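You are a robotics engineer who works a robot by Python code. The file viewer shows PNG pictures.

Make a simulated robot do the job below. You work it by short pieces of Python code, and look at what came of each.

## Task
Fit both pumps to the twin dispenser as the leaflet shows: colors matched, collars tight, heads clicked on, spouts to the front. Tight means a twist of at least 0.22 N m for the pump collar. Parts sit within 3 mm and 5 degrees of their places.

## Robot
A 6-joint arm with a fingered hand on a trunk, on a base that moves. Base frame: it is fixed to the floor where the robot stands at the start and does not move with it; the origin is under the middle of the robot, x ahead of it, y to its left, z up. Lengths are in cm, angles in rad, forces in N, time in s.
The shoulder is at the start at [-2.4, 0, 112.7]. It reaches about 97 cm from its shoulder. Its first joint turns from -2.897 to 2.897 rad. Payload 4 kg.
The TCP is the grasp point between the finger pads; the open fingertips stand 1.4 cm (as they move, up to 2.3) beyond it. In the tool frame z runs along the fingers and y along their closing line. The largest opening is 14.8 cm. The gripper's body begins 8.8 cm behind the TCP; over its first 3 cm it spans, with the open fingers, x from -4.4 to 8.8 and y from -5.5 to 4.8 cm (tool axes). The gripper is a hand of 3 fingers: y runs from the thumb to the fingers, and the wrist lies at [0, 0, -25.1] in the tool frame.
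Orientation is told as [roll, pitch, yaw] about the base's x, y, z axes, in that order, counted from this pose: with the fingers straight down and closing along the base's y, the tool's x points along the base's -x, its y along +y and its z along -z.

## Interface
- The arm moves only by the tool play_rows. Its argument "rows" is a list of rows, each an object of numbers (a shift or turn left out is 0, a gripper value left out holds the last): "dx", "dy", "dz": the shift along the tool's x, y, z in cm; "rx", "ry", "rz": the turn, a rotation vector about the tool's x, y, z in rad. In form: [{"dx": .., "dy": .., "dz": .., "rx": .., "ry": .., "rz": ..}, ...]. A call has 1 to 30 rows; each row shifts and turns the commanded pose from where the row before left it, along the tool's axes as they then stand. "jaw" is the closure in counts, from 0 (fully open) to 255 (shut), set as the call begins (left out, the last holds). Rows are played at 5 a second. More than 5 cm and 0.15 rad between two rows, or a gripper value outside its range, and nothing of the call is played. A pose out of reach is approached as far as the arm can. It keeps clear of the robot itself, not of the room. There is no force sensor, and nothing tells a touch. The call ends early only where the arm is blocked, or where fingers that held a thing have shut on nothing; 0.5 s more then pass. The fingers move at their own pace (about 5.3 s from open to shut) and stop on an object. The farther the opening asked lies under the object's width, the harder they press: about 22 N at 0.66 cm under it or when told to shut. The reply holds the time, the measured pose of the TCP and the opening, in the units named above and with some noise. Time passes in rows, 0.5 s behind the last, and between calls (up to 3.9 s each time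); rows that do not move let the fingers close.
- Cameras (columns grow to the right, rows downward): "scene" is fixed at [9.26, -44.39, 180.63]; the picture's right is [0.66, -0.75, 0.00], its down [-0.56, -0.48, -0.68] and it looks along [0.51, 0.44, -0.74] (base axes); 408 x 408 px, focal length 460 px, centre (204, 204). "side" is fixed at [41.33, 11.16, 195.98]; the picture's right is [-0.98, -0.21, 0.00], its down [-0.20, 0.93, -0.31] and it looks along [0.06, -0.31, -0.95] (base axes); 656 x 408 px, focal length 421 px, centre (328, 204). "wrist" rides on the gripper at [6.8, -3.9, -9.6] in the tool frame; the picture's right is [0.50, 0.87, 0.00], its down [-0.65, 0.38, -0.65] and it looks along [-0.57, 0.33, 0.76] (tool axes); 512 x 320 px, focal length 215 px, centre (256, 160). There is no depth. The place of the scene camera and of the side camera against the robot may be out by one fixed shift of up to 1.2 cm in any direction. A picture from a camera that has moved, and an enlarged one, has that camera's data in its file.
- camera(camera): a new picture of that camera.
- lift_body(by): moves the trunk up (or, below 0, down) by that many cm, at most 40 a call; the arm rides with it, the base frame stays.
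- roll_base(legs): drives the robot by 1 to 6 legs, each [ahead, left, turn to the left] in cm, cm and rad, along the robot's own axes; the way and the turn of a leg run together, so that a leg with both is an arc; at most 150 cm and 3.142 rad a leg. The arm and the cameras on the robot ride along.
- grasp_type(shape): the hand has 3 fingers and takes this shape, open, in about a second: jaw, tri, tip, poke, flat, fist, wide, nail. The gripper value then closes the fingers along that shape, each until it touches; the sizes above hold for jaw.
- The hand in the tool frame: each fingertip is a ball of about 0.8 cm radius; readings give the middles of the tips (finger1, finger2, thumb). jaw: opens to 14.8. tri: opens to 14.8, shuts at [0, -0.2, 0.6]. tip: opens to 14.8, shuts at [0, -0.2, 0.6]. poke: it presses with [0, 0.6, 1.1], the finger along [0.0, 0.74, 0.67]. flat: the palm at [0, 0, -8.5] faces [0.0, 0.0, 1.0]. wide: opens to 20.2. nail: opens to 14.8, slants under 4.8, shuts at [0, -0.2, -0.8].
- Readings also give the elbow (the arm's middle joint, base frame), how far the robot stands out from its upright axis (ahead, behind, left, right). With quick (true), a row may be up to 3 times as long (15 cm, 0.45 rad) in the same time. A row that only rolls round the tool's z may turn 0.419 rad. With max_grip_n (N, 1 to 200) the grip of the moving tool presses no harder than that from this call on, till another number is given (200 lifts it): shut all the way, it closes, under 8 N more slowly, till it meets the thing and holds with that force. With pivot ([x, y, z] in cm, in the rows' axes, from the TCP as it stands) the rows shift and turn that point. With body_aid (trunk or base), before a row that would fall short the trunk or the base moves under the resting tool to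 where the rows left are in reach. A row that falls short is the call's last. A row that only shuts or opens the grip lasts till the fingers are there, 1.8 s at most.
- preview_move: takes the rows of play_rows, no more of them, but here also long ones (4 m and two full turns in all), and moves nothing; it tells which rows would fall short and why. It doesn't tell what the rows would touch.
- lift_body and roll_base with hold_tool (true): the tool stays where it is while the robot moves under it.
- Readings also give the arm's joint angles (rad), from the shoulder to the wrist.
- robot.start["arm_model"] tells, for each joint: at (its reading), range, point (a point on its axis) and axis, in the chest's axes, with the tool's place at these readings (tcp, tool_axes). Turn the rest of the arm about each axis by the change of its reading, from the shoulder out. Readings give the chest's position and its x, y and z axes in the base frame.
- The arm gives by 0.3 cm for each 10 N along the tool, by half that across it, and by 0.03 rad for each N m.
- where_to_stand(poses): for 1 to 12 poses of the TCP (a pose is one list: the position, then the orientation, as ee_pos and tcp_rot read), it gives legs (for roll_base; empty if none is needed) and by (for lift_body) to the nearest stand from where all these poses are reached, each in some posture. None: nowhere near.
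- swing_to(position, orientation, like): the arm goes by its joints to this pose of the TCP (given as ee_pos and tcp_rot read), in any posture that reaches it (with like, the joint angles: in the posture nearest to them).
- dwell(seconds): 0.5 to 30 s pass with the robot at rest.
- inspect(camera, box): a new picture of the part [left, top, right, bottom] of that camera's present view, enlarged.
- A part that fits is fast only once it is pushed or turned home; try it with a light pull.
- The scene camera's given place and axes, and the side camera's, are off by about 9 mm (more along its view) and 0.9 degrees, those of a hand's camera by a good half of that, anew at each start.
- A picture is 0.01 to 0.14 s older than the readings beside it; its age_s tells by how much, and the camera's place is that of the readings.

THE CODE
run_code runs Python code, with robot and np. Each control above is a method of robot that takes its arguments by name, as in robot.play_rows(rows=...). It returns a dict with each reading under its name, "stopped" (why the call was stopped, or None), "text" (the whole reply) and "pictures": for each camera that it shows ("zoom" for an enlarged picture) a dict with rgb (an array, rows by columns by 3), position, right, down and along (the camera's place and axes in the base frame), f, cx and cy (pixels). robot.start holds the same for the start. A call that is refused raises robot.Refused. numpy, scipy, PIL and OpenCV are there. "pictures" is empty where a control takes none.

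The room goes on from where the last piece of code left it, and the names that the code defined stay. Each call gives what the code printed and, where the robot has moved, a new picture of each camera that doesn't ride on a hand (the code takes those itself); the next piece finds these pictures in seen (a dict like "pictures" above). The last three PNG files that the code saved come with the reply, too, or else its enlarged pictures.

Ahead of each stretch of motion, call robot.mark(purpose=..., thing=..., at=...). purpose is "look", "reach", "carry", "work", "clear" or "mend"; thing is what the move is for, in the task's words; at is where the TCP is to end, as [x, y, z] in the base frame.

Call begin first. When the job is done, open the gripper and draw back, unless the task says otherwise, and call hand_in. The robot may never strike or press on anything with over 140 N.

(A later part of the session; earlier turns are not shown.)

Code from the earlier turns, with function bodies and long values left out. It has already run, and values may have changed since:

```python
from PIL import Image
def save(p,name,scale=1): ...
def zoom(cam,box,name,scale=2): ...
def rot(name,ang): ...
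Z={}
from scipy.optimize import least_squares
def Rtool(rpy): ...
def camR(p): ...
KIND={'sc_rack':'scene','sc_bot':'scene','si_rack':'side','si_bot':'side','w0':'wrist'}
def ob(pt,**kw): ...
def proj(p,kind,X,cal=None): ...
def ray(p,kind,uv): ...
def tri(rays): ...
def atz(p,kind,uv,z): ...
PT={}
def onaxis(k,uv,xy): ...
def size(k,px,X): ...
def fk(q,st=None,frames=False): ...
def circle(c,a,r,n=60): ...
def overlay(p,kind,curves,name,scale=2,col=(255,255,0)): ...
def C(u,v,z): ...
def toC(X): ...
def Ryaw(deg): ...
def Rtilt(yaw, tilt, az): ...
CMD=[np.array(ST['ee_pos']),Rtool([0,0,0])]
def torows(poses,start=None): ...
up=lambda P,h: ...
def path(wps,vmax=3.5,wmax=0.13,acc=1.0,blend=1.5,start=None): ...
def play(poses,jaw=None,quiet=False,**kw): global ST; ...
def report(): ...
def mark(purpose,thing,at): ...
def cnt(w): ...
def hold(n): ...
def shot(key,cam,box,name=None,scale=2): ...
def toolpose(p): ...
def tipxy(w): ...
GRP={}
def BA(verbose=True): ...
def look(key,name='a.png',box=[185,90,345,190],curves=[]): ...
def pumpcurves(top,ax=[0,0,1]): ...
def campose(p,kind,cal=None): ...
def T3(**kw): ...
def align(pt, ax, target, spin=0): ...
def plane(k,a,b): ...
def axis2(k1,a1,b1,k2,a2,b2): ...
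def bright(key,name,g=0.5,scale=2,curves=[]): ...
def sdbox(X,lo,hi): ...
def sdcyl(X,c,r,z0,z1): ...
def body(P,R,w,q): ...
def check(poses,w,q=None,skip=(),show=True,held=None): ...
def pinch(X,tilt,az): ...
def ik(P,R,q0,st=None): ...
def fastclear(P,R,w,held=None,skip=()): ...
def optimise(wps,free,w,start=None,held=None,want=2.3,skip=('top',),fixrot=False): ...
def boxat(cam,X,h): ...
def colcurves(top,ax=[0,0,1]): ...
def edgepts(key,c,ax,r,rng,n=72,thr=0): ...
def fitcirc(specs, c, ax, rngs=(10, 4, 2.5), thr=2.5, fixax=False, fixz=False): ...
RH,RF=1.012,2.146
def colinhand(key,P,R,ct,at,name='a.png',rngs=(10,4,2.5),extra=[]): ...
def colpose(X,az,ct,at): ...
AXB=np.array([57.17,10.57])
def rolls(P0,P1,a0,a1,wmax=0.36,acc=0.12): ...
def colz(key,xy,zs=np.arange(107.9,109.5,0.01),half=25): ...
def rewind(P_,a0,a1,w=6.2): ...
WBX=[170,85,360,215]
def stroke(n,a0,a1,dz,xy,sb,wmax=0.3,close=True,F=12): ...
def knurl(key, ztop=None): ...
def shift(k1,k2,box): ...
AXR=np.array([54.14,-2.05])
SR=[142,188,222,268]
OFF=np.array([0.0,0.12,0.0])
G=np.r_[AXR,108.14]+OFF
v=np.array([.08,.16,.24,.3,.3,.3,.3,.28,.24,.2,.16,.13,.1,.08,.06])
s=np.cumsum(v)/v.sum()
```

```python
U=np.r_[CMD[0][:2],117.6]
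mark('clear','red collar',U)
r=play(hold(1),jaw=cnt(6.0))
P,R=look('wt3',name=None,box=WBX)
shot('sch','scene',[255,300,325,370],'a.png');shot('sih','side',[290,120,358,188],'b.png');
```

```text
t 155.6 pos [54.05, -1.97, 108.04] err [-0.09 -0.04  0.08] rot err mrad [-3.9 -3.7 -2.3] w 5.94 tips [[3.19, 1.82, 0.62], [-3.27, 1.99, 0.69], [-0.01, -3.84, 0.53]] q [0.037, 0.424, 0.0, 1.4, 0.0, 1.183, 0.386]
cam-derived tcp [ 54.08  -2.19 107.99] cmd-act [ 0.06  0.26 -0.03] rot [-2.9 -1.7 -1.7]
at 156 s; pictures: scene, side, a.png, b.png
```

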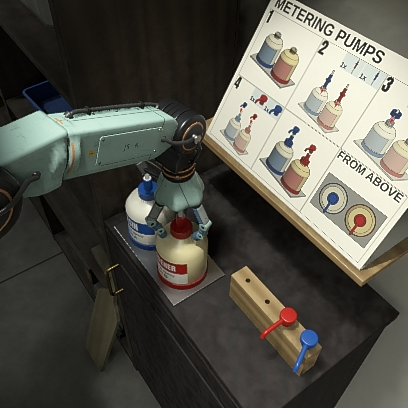

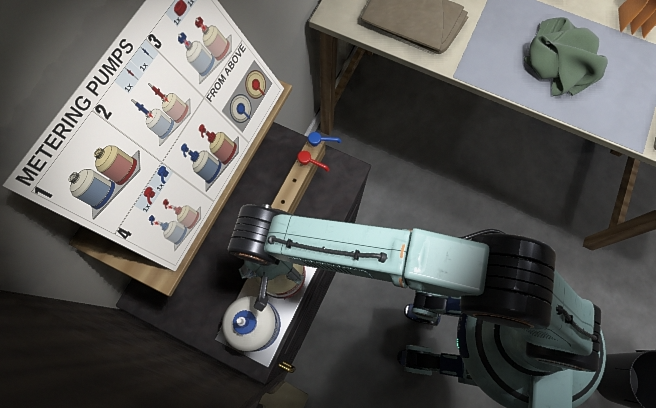

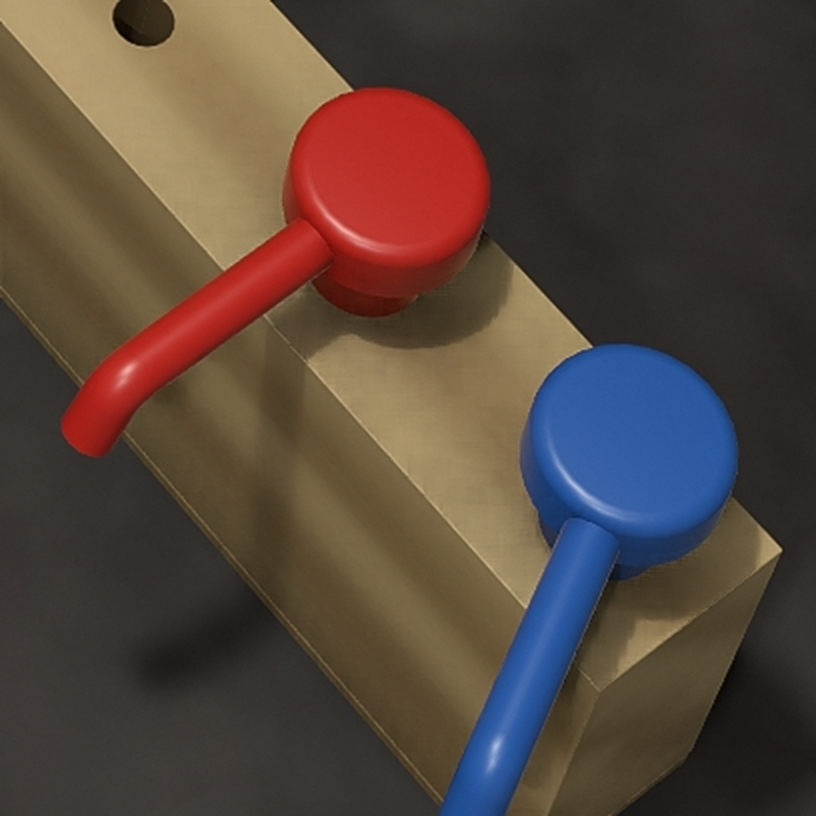

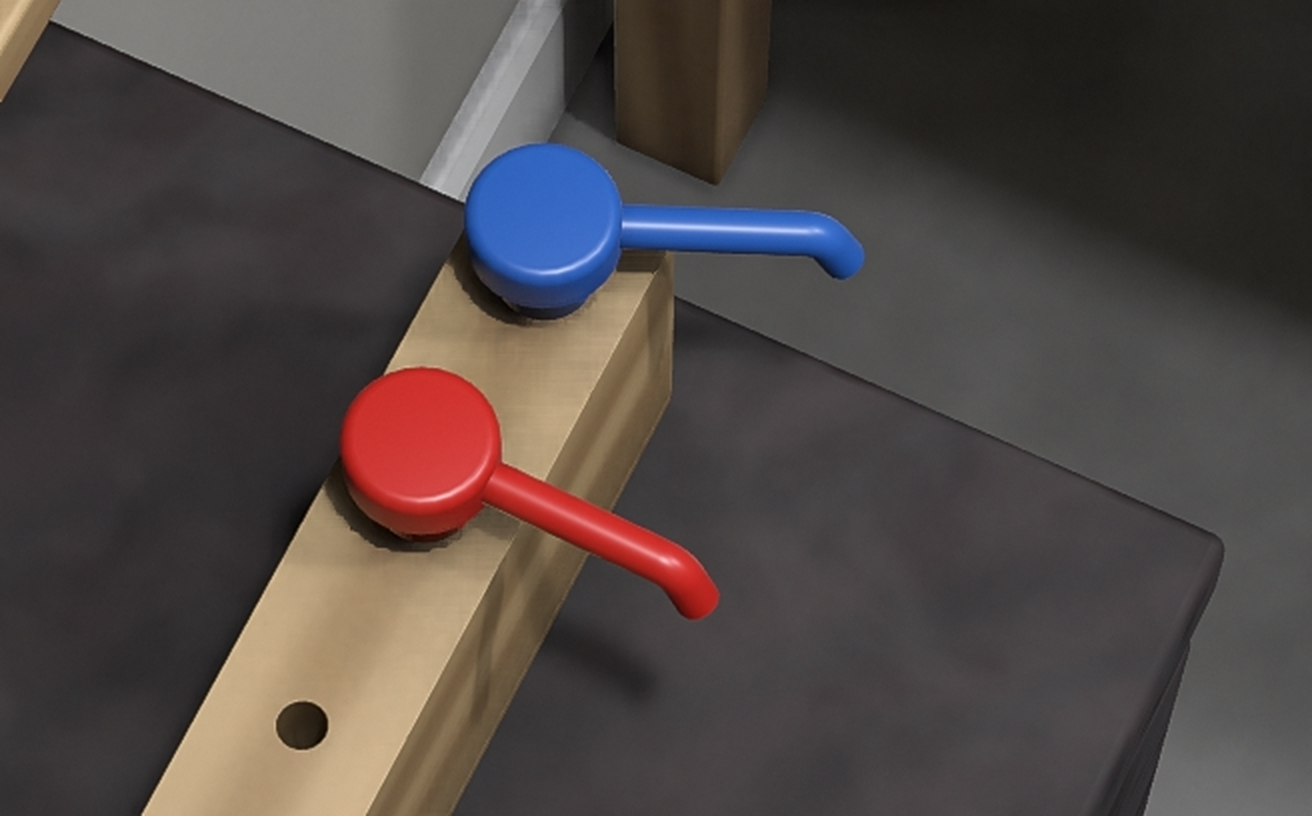

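```python
hR=T3(sch=(390,177),sih=(421,438));bR=T3(sch=(120,380),sih=(678,568));tR=T3(sch=(87,433),sih=(698,599));hB=T3(sch=(633,440),sih=(543,212))
bB=atz(Z['sih'],'side',(822/2,233/2),bR[2])
az=lambda v:np.degrees(np.arctan2(v[1],v[0]))%360
print(hR,hB,bR-hR,tR-hR,az(bR-hR),az(tR-hR),az(bB-hB),np.linalg.norm((bR-hR)[:2]))
def headcurves(top,a,ax=[0,0,1]):
    ax=np.array(ax,float);top=np.asarray(top);e=np.array([np.cos(np.radians(a)),np.sin(np.radians(a)),0]);e-=ax*(e@ax)
    return [circle(top-ax*.2,ax,1.6),circle(top-ax*1.3,ax,1.6),circle(top-ax*2.8,ax,.98),np.array([top+e*1.6-ax*.65,top+e*5.6-ax*1.0,top+e*6.1-ax*2.2])]
cv=headcurves(hR,az(bR-hR))+headcurves(hB,az(bB-hB))
overlay(Z['sch'],'scene',cv,'a.png');overlay(Z['w0'],'wrist',cv,'b.png',3)
Image.open('b.png').crop((50,100,600,500)).resize((1100,800),Image.LANCZOS).save('b.png')
zoom('side',[172,112,240,180],'c.png',2);im=Image.open('c.png').rotate(-42,Image.BICUBIC);im.crop((300,50,1000,600)).save('c.png')
```

```text
miss [0.019, 0.019]
  miss [0.028, 0.028]
  miss [0.008, 0.008]
  miss [0.033, 0.033]
[ 54.29 -28.83 103.32] [ 53.01 -34.16 103.3 ] [-5.45  1.35 -0.6 ] [-5.91  1.45 -1.78] 166.1035689809173 166.24874416486117 190.92586017889352 5.610923948090758
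at 156 s; pictures: a.png, b.png, c.png
```

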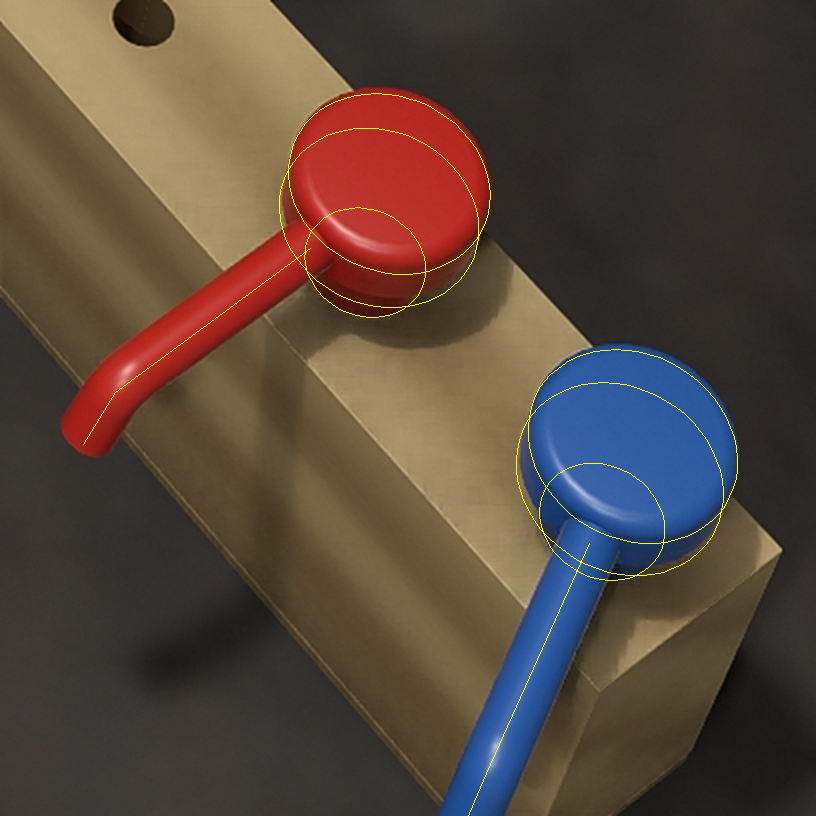

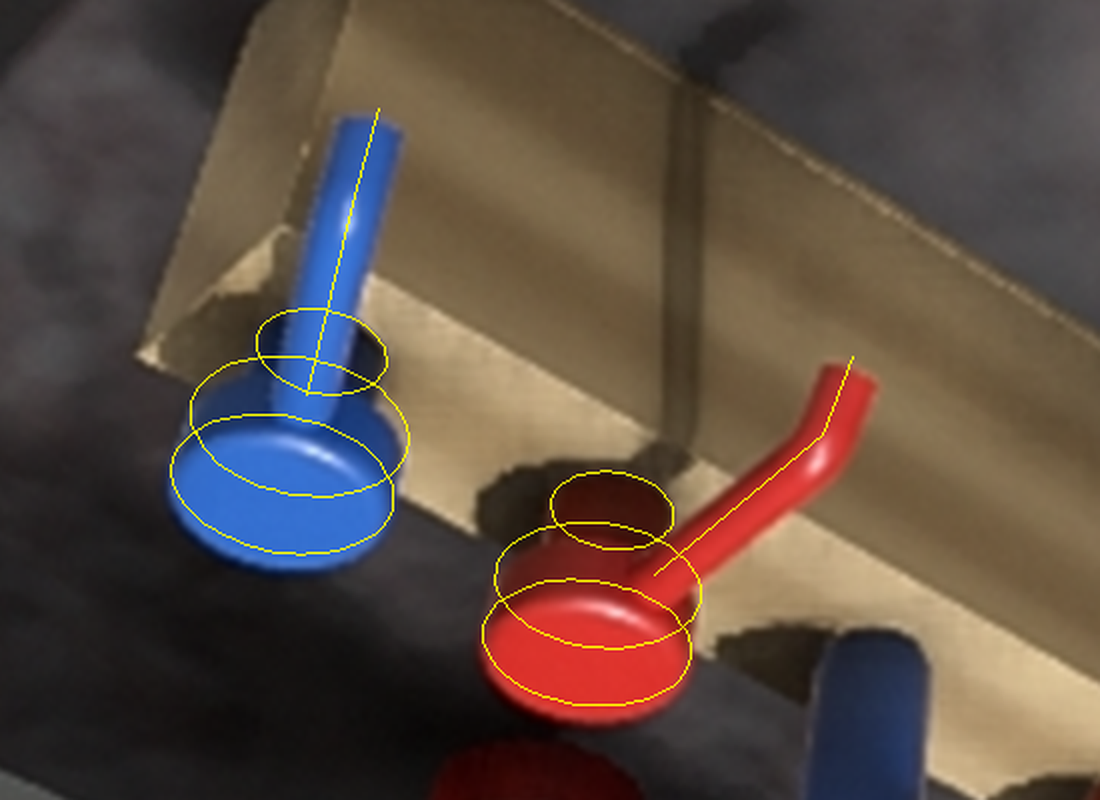

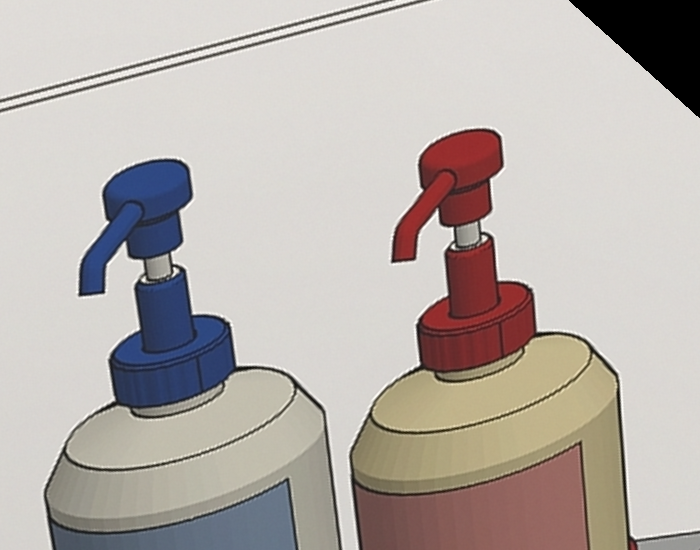

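```python
HB=(hB+PT['headB'])/2;HR=(hR+PT['headR'])/2
OFF=np.array([0.05,0.1,0.08]);Y=Ryaw(191-210)
G=np.r_[HB[:2],103.45]+OFF
wps=[(U,CMD[1]),(C(54.5,2,116.5),Ryaw(-85)),(C(57.5,-20.5,107.2),Y),(up(G,2.2),Y),(G,Y)]
ps=path(wps,vmax=2.6,wmax=0.14,acc=0.55,blend=2.5);check(ps,6.0)
```

```text
23 {'shelf': (1.18, 'hand', 20), 'leaflet': (1.35, 'hand', 21), 'rack': (1.73, 'tip0', 22), 'bottleR': (1.02, 'tip1', 0), 'pumpR': (2.02, 'tip1', 2), 'headR': (2.05, 'tip0', 22), 'headB': (1.34, 'tip2', 22)} 
  q [ 0.57  0.75  0.    0.99  0.07  1.3  -1.83] min [ 0.04  0.39  0.    0.96  0.    1.2  -1.83] max [0.58 0.75 0.   1.39 0.07 1.43 0.38] step [0.05 0.06 0.   0.07 0.01 0.07 0.19]
at 156 s; pictures: none, as the robot has not moved
```

```python
mark('reach','blue head',G)
r=play(ps,jaw=cnt(5.8))
P,R=look('w40',box=[170,35,360,200],curves=headcurves(HB,191))
shot('sc40','scene',[260,290,350,380]);overlay(Z['sc40'],'scene',[P+R@t for t in tipxy(5.8)],'b.png');print(HB)
```

```text
t 160.7 pos [52.87, -34.19, 103.66] err [-0.21 -0.14  0.13] rot err mrad [-0.  -3.2 -4.4] w 5.75 tips [[3.19, 1.82, 0.62], [-3.19, 1.85, 0.6], [-0.06, -3.65, 0.61]] q [0.576, 0.738, 0.0, 0.997, 0.075, 1.293, -1.827]
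cam-derived tcp [ 52.89 -34.04 103.61] cmd-act [ 0.19 -0.01 -0.08] rot [-0.5 -1.1 -3.1]
[ 53.03 -34.15 103.31]
at 161 s; pictures: scene, side, a.png, b.png
```

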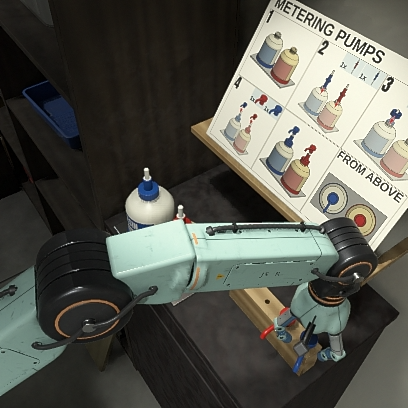

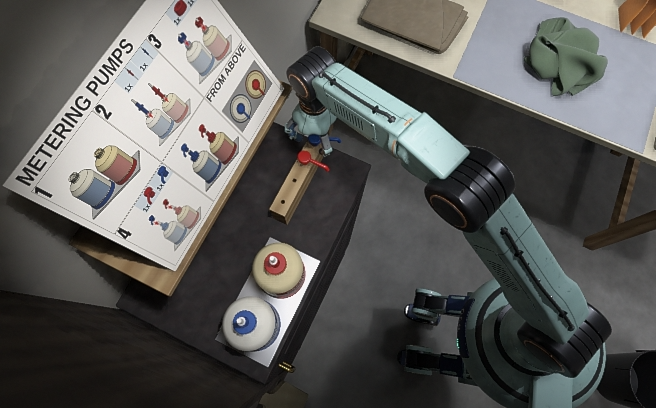

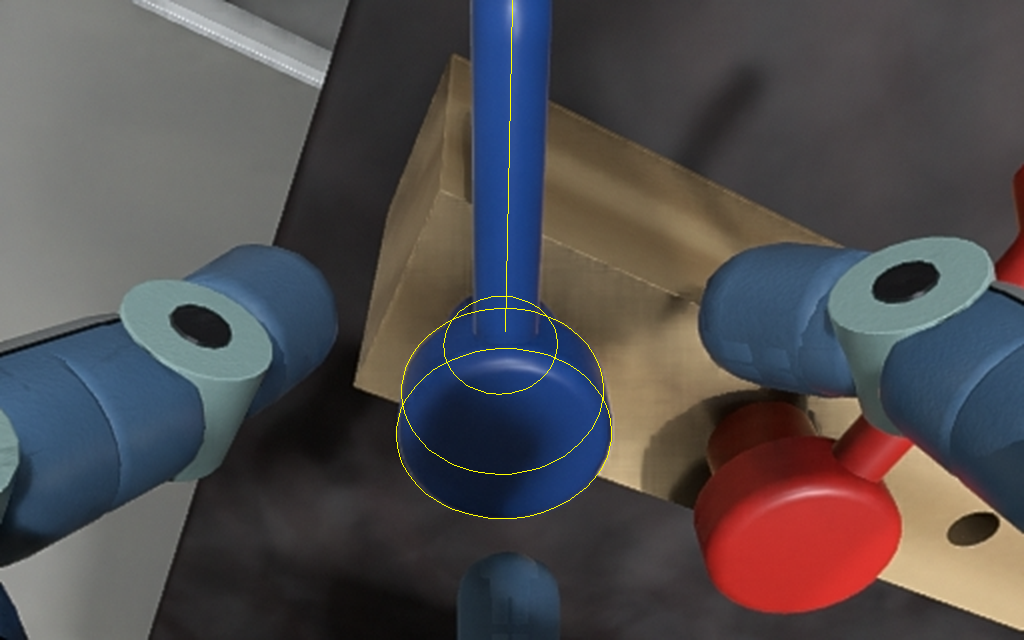

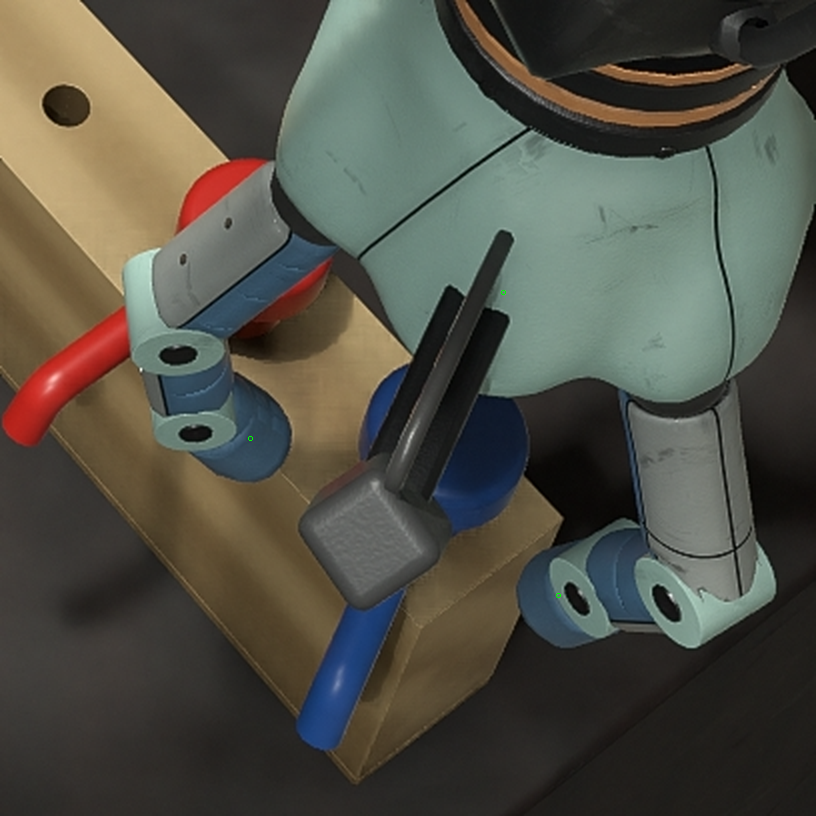

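```python
G=CMD[0]+[0.14,-0.1,-0.24]
r=play([(G,Y)]*5,jaw=255,max_grip_n=20)
P,R=look('w41',box=[170,35,360,200],name='c.png',curves=headcurves(HB,191))
assert 2.5<r['gripper_width']<3.4
YF=Ryaw(166.35-210);OFFB=np.array([0.07,0.2,0.0])
E=np.r_[AXB,117.5]+OFFB
heldH=np.r_[circle([0,0,2.9],[0,0,1],1.0,9),[[5.3,-3.06,2.3]]]
wps=[(up(G,3.0),Y),(C(55.5,-14,111),Ryaw(-24)),(C(54.5,5,119.3),Ryaw(-36)),(up(E,1.8),YF),(E,YF)]
ps=path(wps,vmax=2.6,acc=0.45,blend=2.5);check(ps,2.9,held=heldH,skip=('headB',))
mark('carry','blue head',np.r_[AXB,115.4])
r=play(ps)
P,R=look('w42',box=[170,35,360,200],curves=headcurves(np.r_[AXB,117.45],166.35)+[circle(np.r_[AXB,108.26],[0,0,1],RF)])
shot('sc42','scene',[108,130,188,210]);bright('sc42','b.png',0.7,curves=headcurves(np.r_[AXB,117.45],166.35))
```

```text
t 162.2 pos [53.02, -34.21, 103.46] err [-0.2  -0.06  0.17] rot err mrad [-0.7 -5.1 -4.4] w 2.74 tips [[1.66, 1.03, 0.5], [-1.71, 0.92, 0.5], [0.01, -2.03, 0.49]] q [0.574, 0.747, 0.0, 0.991, 0.075, 1.292, -1.826]
cam-derived tcp [ 53.12 -34.15 103.24] cmd-act [ 0.1  -0.01  0.05] rot [-0.7 -1.7 -3.8]
27 {'shelf': (0.78, 'hand', 2), 'leaflet': (1.19, 'hand', 3), 'rack': (0.09, 'held', 0), 'pumpR': (2.6, 'held', 17), 'headR': (1.78, 'held', 4), 'pumpB': (0.87, 'held', 26)} 
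  q [-0.19  0.53  0.    0.95 -0.03  1.54 -0.62] min [-0.19  0.4   0.    0.9  -0.03  1.3  -1.83] max [ 0.57  0.75  0.    1.21  0.07  1.59 -0.62] step [0.05 0.06 0.   0.07 0.01 0.03 0.07]
t 168.0 pos [57.16, 10.68, 117.54] err [-0.08 -0.09  0.04] rot err mrad [-0.6 -3.6 -3.2] w 2.8 tips [[1.66, 1.03, 0.5], [-1.71, 0.92, 0.5], [0.01, -2.03, 0.49]] q [-0.192, 0.527, 0.0, 0.948, -0.028, 1.534, -0.616]
cam-derived tcp [ 57.23  10.58 117.5 ] cmd-act [ 0.01  0.19 -0.  ] rot [-2.6  0.  -1.1]
at 168 s; pictures: scene, side, c.png, a.png, b.png
```

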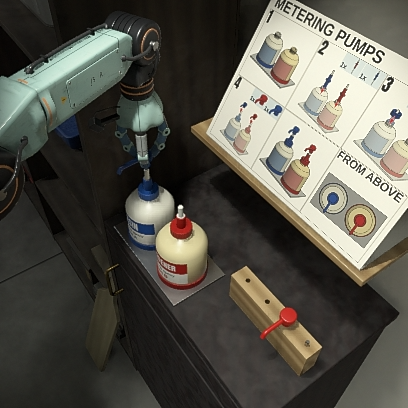

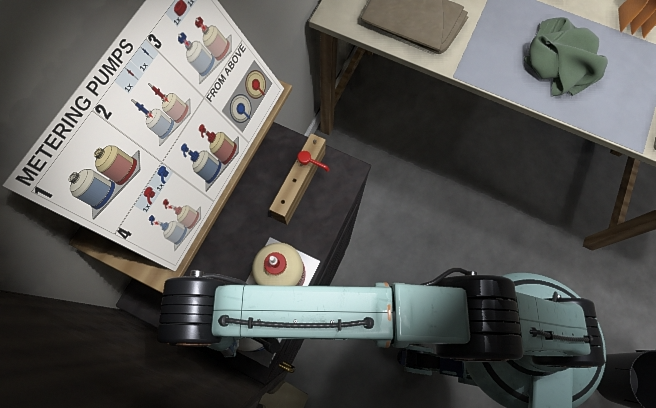

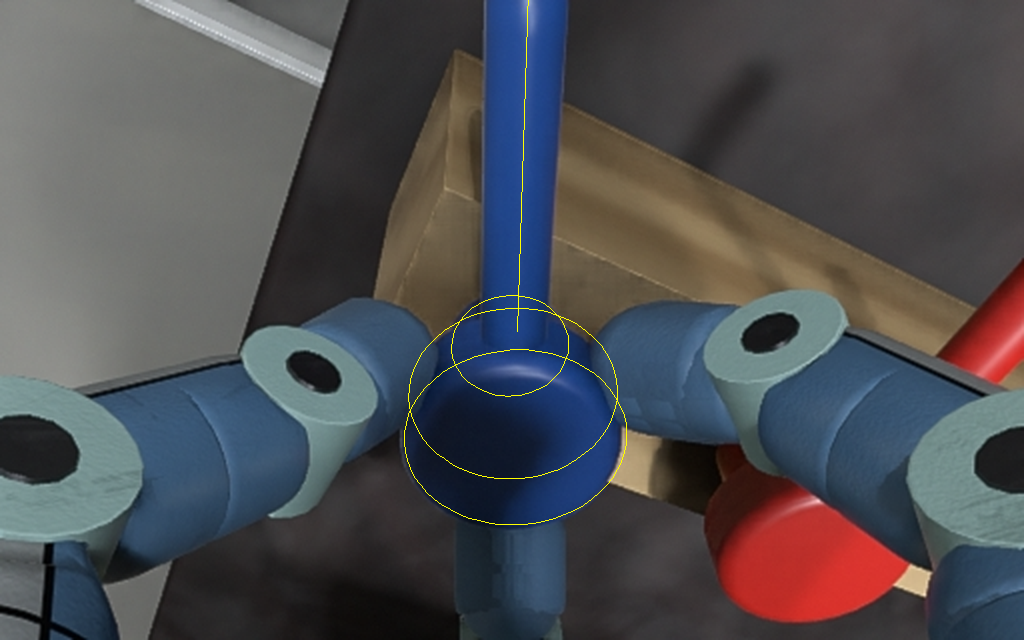

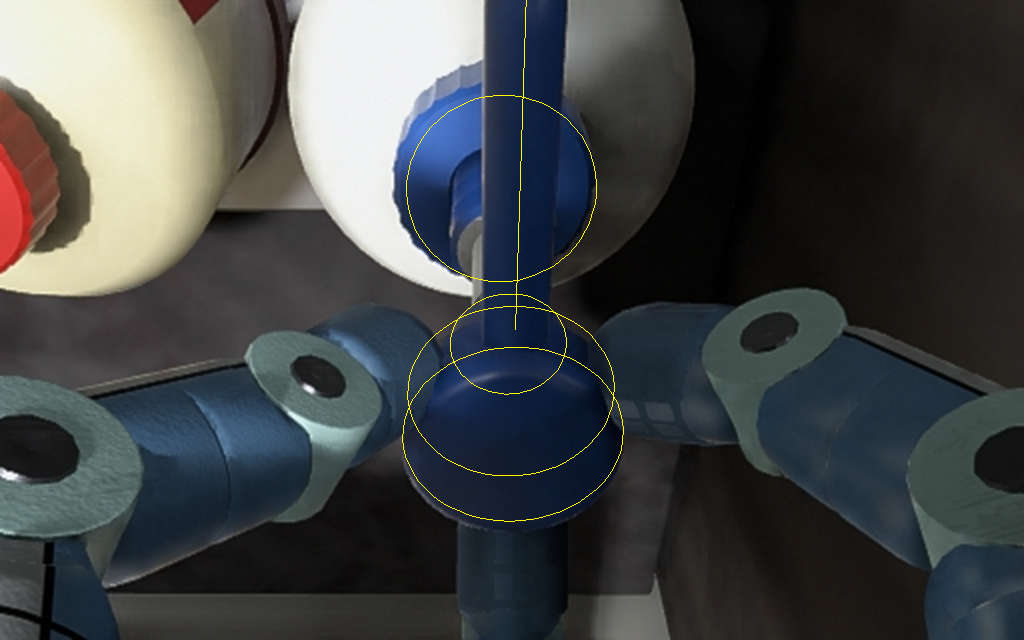

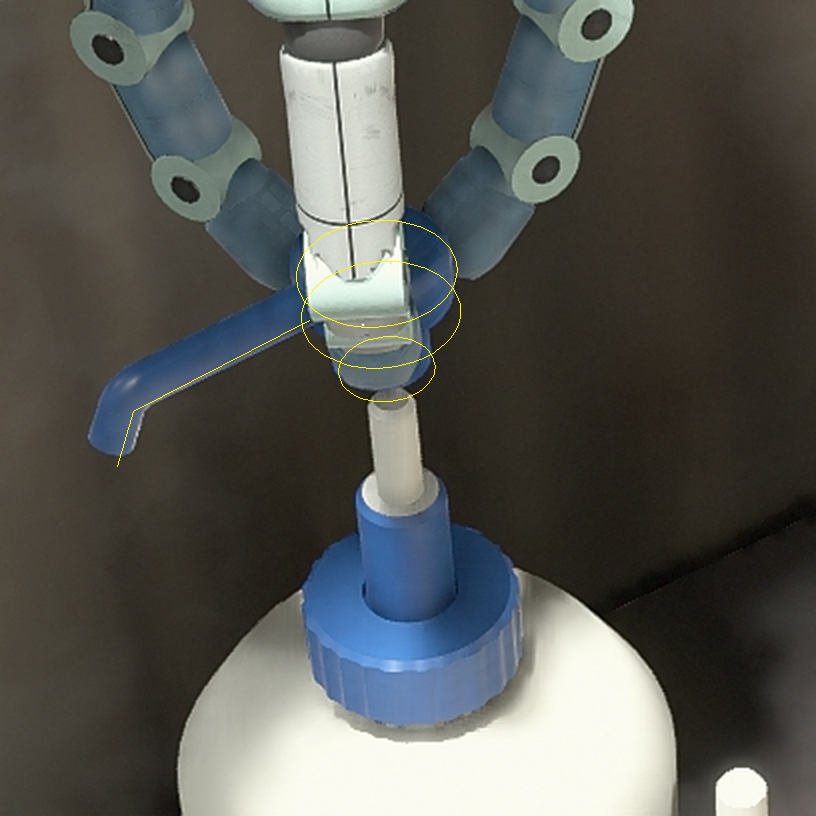

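```python
shot('sc43','scene',[112,135,180,203]);p=dict(Z['sc43']);im=Image.fromarray((255*(np.asarray(p['rgb'])/255.)**.55).astype(np.uint8)).crop((0,60,300,300)).resize((1200,960),Image.LANCZOS);im.save('b.png')
shot('w43','wrist',[220,85,310,178]);bright('w43','a.png',0.5)
shot('w43b','wrist',[200,0,330,100]);bright('w43b','c.png',0.6)
```

```text
at 168 s; pictures: b.png, a.png, c.png
```

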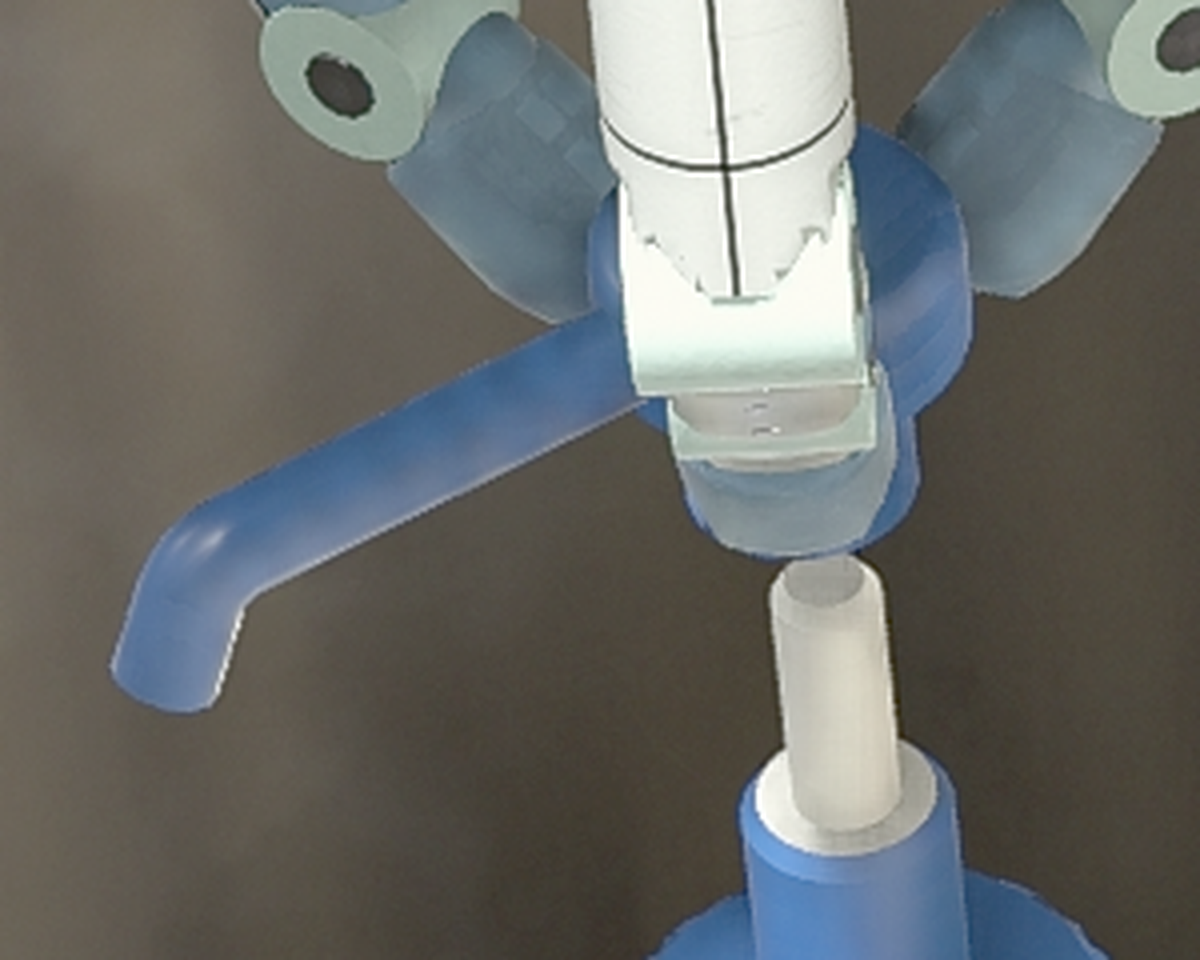

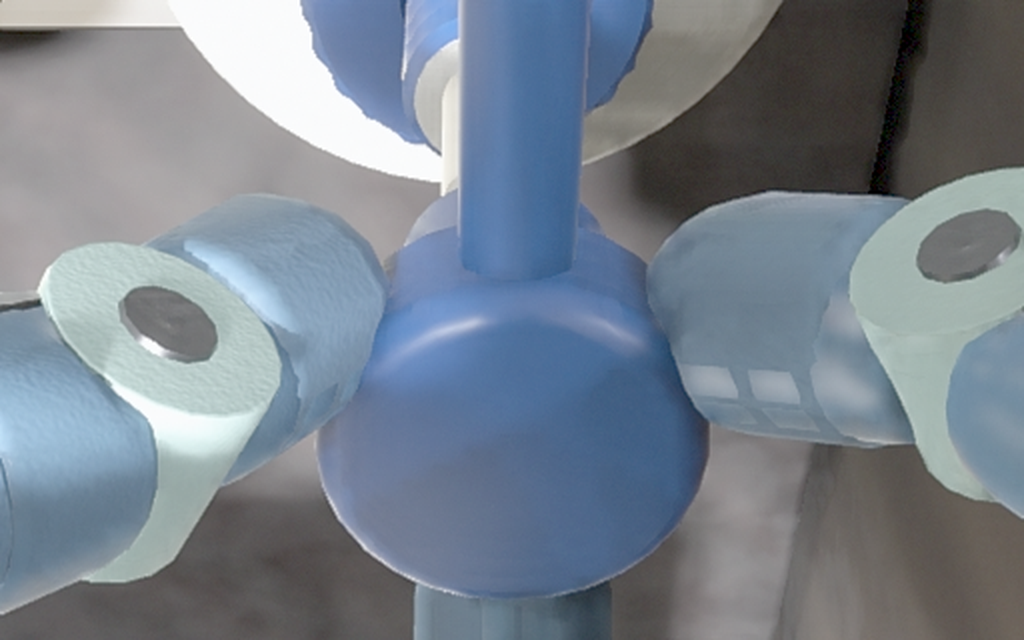

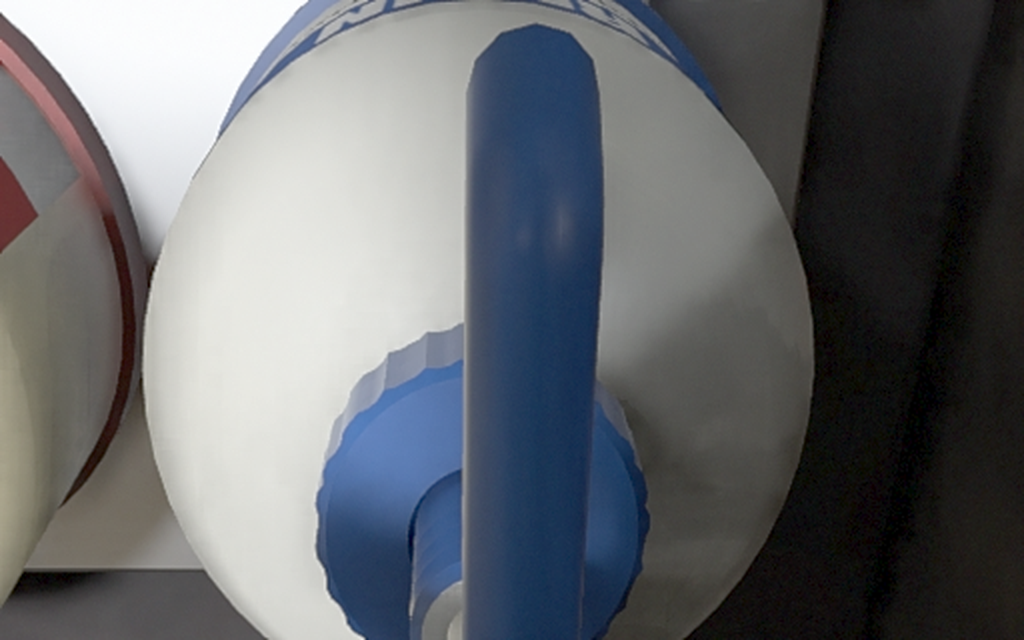

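```python
def circres(key,pts,c,a,r):
    o=[]
    for uv in pts:
        o_,d=ray(Z[key],KIND[key],uv);X=o_+d*((c-o_)@a)/(d@a);o.append(np.linalg.norm(X-c)-r)
    return o
def raydist(key,uv,X):
    o,d=ray(Z[key],KIND[key],uv);return list(np.cross(X-o,d))
def fithead(S,top0,az0,dims=None):
    # S: {'sl':[(key,pts)], 'up':..., 'lo':..., 'bend':[(key,uv)], 'tip':[...]}
    d0=np.array([1.0,2.8,1.6,0.13,1.58,1.12])
    def res(x):
        a=np.r_[x[3:5],1];a/=np.linalg.norm(a);e=np.array([np.cos(x[5]),np.sin(x[5]),0]);e-=a*(e@a);e/=np.linalg.norm(e);d=x[6:];o=[]
        for n,i in (('sl',0),('up',2),('lo',4)):
            for key,pts in S.get(n,[]): o+=circres(key,pts,x[:3]-a*d[i+1],a,d[i])
        for key,uv in S.get('bend',[]): o+=list(0.5*np.array(raydist(key,uv,x[:3]+e*5.61-a*.6)))
        for key,uv in S.get('tip',[]): o+=list(0.5*np.array(raydist(key,uv,x[:3]+e*6.09-a*1.78)))
        return np.r_[o,(d-d0)*[.5,.5,.5,.5,.5,.2]]
    s=least_squares(res,np.r_[top0,0,0,np.radians(az0),d0],loss='soft_l1',f_scale=.03);x=s.x;a=np.r_[x[3:5],1];a/=np.linalg.norm(a)
    print('head top',x[:3],'lean',np.degrees(a[:2]),'az',np.degrees(x[5]).round(1),'mouth',x[:3]-a*x[7],'dims',x[6:],'rms',np.sqrt((s.fun**2).mean()).round(3));return x[:3],a,np.degrees(x[5])
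f4=lambda L:[(x/4,y/4+60) for x,y in L];f2=lambda L:[(x/2,y/2) for x,y in L]
def fixwrist(kw,cw,cs):
    # shift this wrist pose so that it sees the collar where the scene camera does
    g=tuple(Z[kw]['position']);GRP[g]=GRP.get(g,0)+np.r_[camR(Z[kw]).T@(cs-cw),0,0,0];print('wrist shift',cs-cw)
cs,_=fitcirc([('sc43',RF,0)],np.r_[AXB,108.26],[0,0,1.],rngs=(2.5,1.5),fixax=True,fixz=True)
cw,_=fitcirc([('w43b',RF,0)],atz(Z['w43b'],'wrist',(483/2,520/2),108.26),[0,0,1.],rngs=(3,2),fixax=True,fixz=True,thr=1.5)
bright('w43b','a.png',0.6,curves=[circle(cw,[0,0,1],RF),circle(cw,[0,0,1],RH)])
fixwrist('w43b',cw,cs)
S={'sl':[('sc43',f4([(919,480),(905,520),(880,541),(845,553),(790,559),(740,553),(700,530),(686,495)])),('w43',f2([(405,246),(425,212),(455,190),(582,203),(600,233)]))],
 'up':[('sc43',f4([(587,250),(880,130),(935,165),(962,215)])),('w43',f2([(318,435),(330,495),(370,552),(440,590),(510,598),(580,590),(650,552),(697,490),(709,435)]))],
 'lo':[('sc43',f4([(970,340),(945,390),(915,415),(660,427)])),('w43',f2([(400,252),(430,235),(455,227),(585,228),(620,246)]))],
 'bend':[('sc43',f4([(198,565)])[0])],'tip':[('sc43',f4([(166,680)])[0]),('w43b',(533.5/2,88/2))]}
top,ax,a_=fithead(S,np.r_[AXB,117.5],166.35)
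print('stem',atz(Z['sc43'],'scene',f4([(824,579)])[0],113.74),atz(Z['sc43'],'scene',f4([(846,792)])[0],111.24))
eR=camR(Z['w43'])[:,0]
print('wrist lateral of body/stem',(atz(Z['w43'],'wrist',(403/2,95/2),111.1)@eR+.9),(atz(Z['w43'],'wrist',(442/2,190/2),113.0)@eR+.5),'mouth',(top-ax*2.8)@eR,'collar',cs@eR)
```

```text
fit [ 57.19  10.59 108.26] lean deg [-0.08 -0.09] [(45, 0.001, 0.002)]
fit [ 56.81  10.45 108.26] lean deg [0.   0.01] [(16, -0.001, 0.013)]
wrist shift [0.38 0.14 0.  ]
head top [ 57.3   10.73 117.55] lean [-1.16 -0.13] az 166.1 mouth [ 57.36  10.74 114.7 ] dims [ 0.93  2.85  1.53 -0.2   1.41  1.14] rms 0.068
stem [ 57.24  10.62 113.74] [ 57.17  10.55 111.24]
wrist lateral of body/stem 23.593433749587433 23.643847712248256 mouth 23.746689884229852 collar 23.57689344625551
at 168 s; pictures: a.png
```

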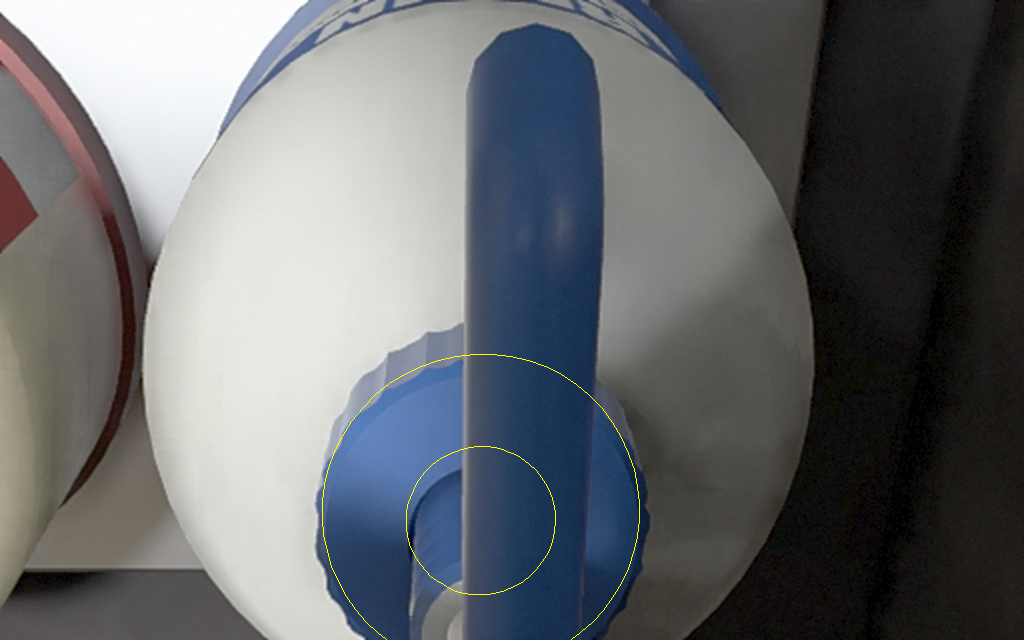

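```python
GRP.pop(tuple(Z['w43b']['position']))
def fitxy(key,specs,c0):
    s=least_squares(lambda x:np.concatenate([circres(key,pts,np.r_[x,c0[2]],np.array([0,0,1.]),r) for pts,r in specs]),c0[:2]);print('xy',s.x,'rms',np.sqrt((s.fun**2).mean()).round(3));return np.r_[s.x,c0[2]]
cw=fitxy('w43b',[(f2([(462,469),(440,480),(422,502),(411,535)]),RH),(f2([(460,376),(420,386),(380,412),(345,460),(600,424),(628,472)]),RF)],cs)
bright('w43b','a.png',0.6,curves=[circle(cw,[0,0,1],RF),circle(cw,[0,0,1],RH)])
fixwrist('w43b',cw,cs)
top,ax,a_=fithead(S,np.r_[AXB,117.5],166.35)
print('wrist lateral of body/stem',(atz(Z['w43'],'wrist',(403/2,95/2),111.1)@eR+.9),(atz(Z['w43'],'wrist',(442/2,190/2),113.0)@eR+.5),'mouth',(top-ax*2.8)@eR,'collar',cs@eR)
```

```text
xy [57.05 10.44] rms 0.017
wrist shift [0.13 0.15 0.  ]
head top [ 57.2   10.73 117.64] lean [-0.92 -0.22] az 166.6 mouth [ 57.25  10.74 114.82] dims [1.01 2.82 1.57 0.04 1.57 1.06] rms 0.02
wrist lateral of body/stem 23.55208186577835 23.60248152407213 mouth 23.7225253103401 collar 23.57689344625551
at 168 s; pictures: a.png
```

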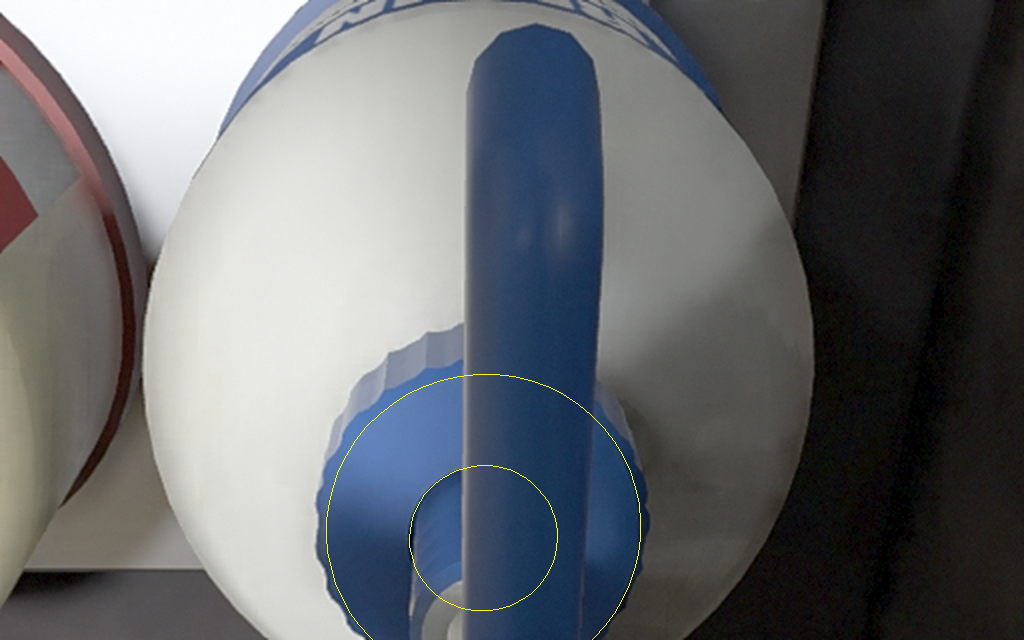

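```python
STB=np.array([57.23,10.61]);mouth=top-ax*2.82
Pn,Rn=align(mouth,ax,np.r_[STB,113.2],spin=np.radians(166.35-a_))
r=play(path([(up(Pn,0.9),Rn),(Pn,Rn)],vmax=0.35,acc=0.2,blend=0.2))
P,R=look('w44',name=None,box=[220,85,310,178]);bright('w44','a.png',0.5)
def scz(key,box,name,crop=(0,60,300,300),k=3):
    shot(key,'scene',box);Image.fromarray((255*(np.asarray(Z[key]['rgb'])/255.)**.55).astype(np.uint8)).crop(crop).resize(((crop[2]-crop[0])*k,(crop[3]-crop[1])*k),Image.LANCZOS).save(name)
scz('sc44',[112,135,180,203],'b.png',k=4)
```

```text
t 169.4 pos [57.3, 10.65, 116.07] err [0.03 0.   0.19] rot err mrad [ 4.4 -6.8  2.6] w 2.78 tips [[1.77, 1.02, 0.47], [-1.71, 0.92, 0.5], [0.01, -2.03, 0.49]] q [-0.187, 0.534, 0.0, 0.977, -0.024, 1.508, -0.62]
cam-derived tcp [ 57.29  10.54 116.13] cmd-act [-0.02  0.11 -0.24] rot [ 4.2 -5.1  1.9]
at 169 s; pictures: scene, side, a.png, b.png
```

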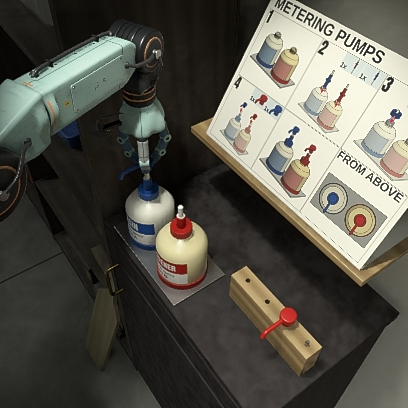

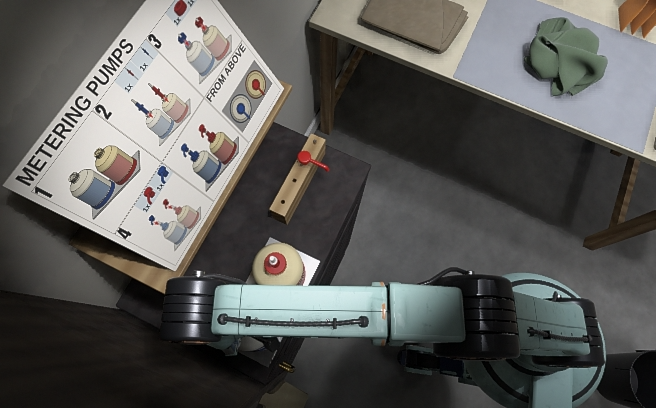

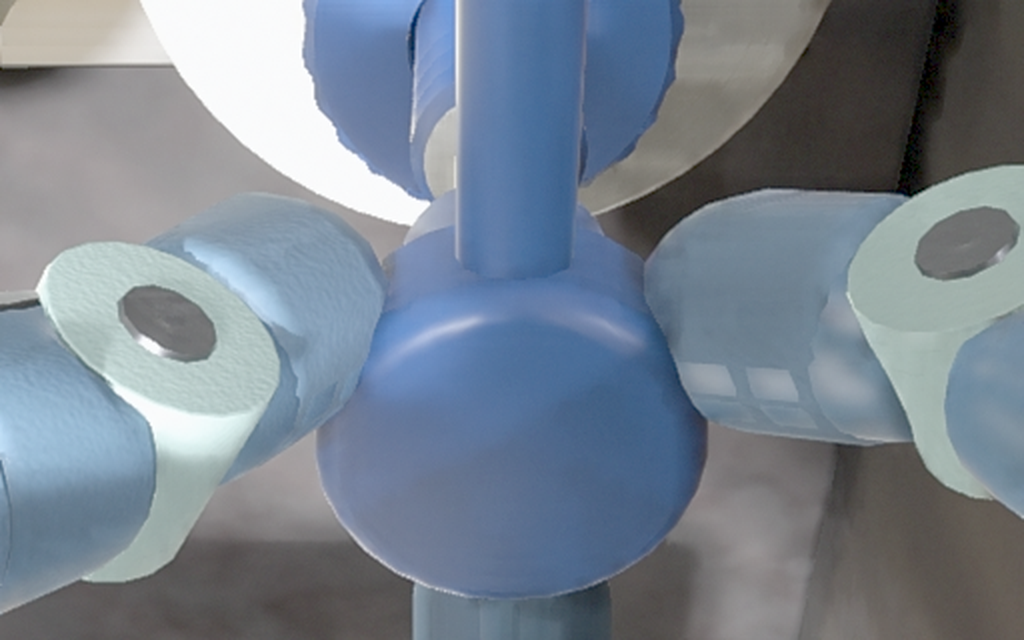

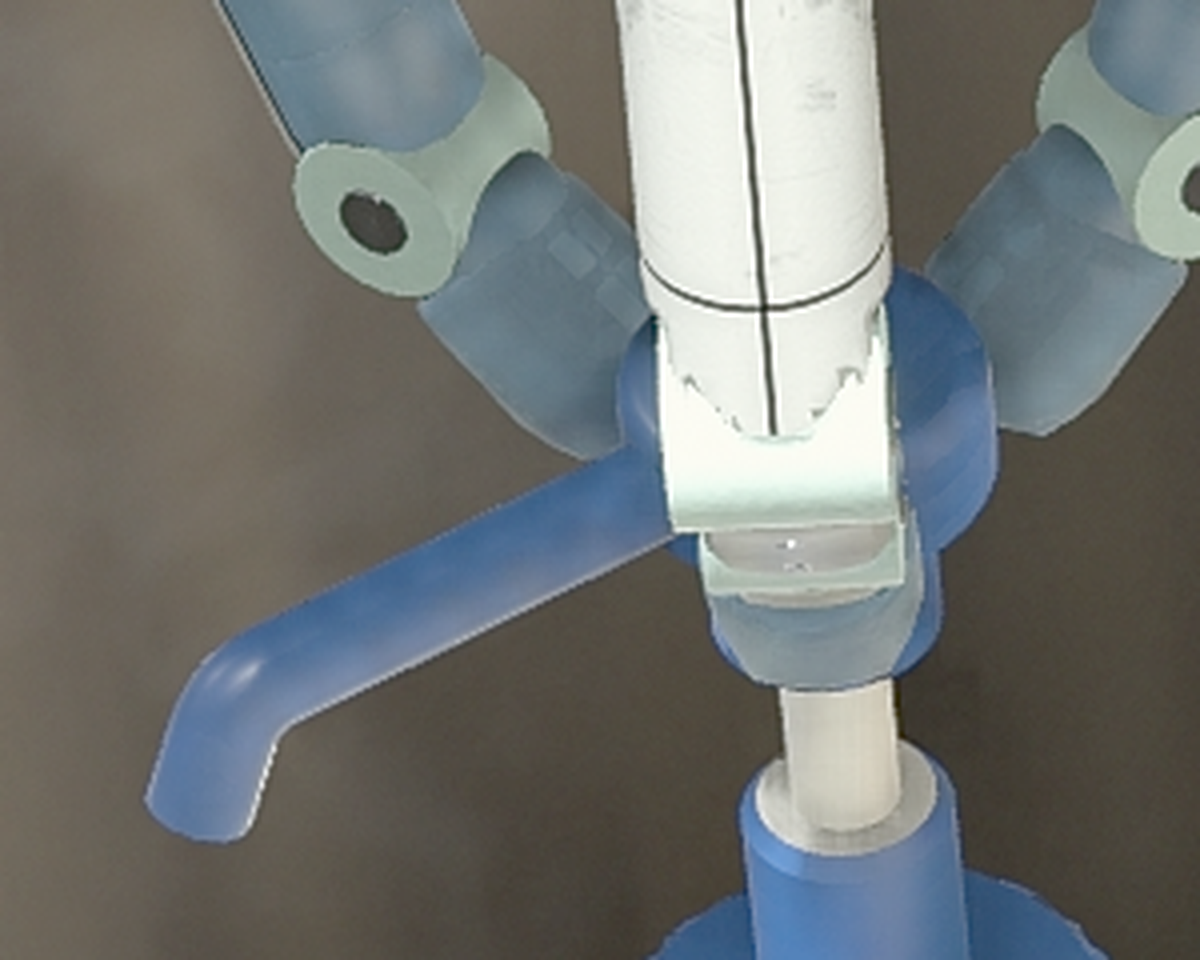

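```python
mark('work','blue head',np.r_[STB,115.2])
r=play(path([(up(CMD[0],-1.1),CMD[1])],vmax=0.25,acc=0.2))
P,R=look('w45',name=None,box=[220,85,310,178]);bright('w45','a.png',0.5)
scz('sc45',[112,135,180,203],'b.png',k=4)
```

```text
t 170.8 pos [57.16, 10.49, 115.41] err [-0.11 -0.16  0.63] rot err mrad [-2.  -7.6 -6.4] w 2.77 tips [[1.77, 1.02, 0.47], [-1.71, 0.92, 0.5], [0.01, -2.03, 0.49]] q [-0.188, 0.536, 0.0, 0.995, -0.028, 1.491, -0.609]
cam-derived tcp [ 57.25  10.48 115.4 ] cmd-act [ 0.02  0.16 -0.61] rot [-0.6 -6.4 -4.6]
at 171 s; pictures: scene, side, a.png, b.png
```

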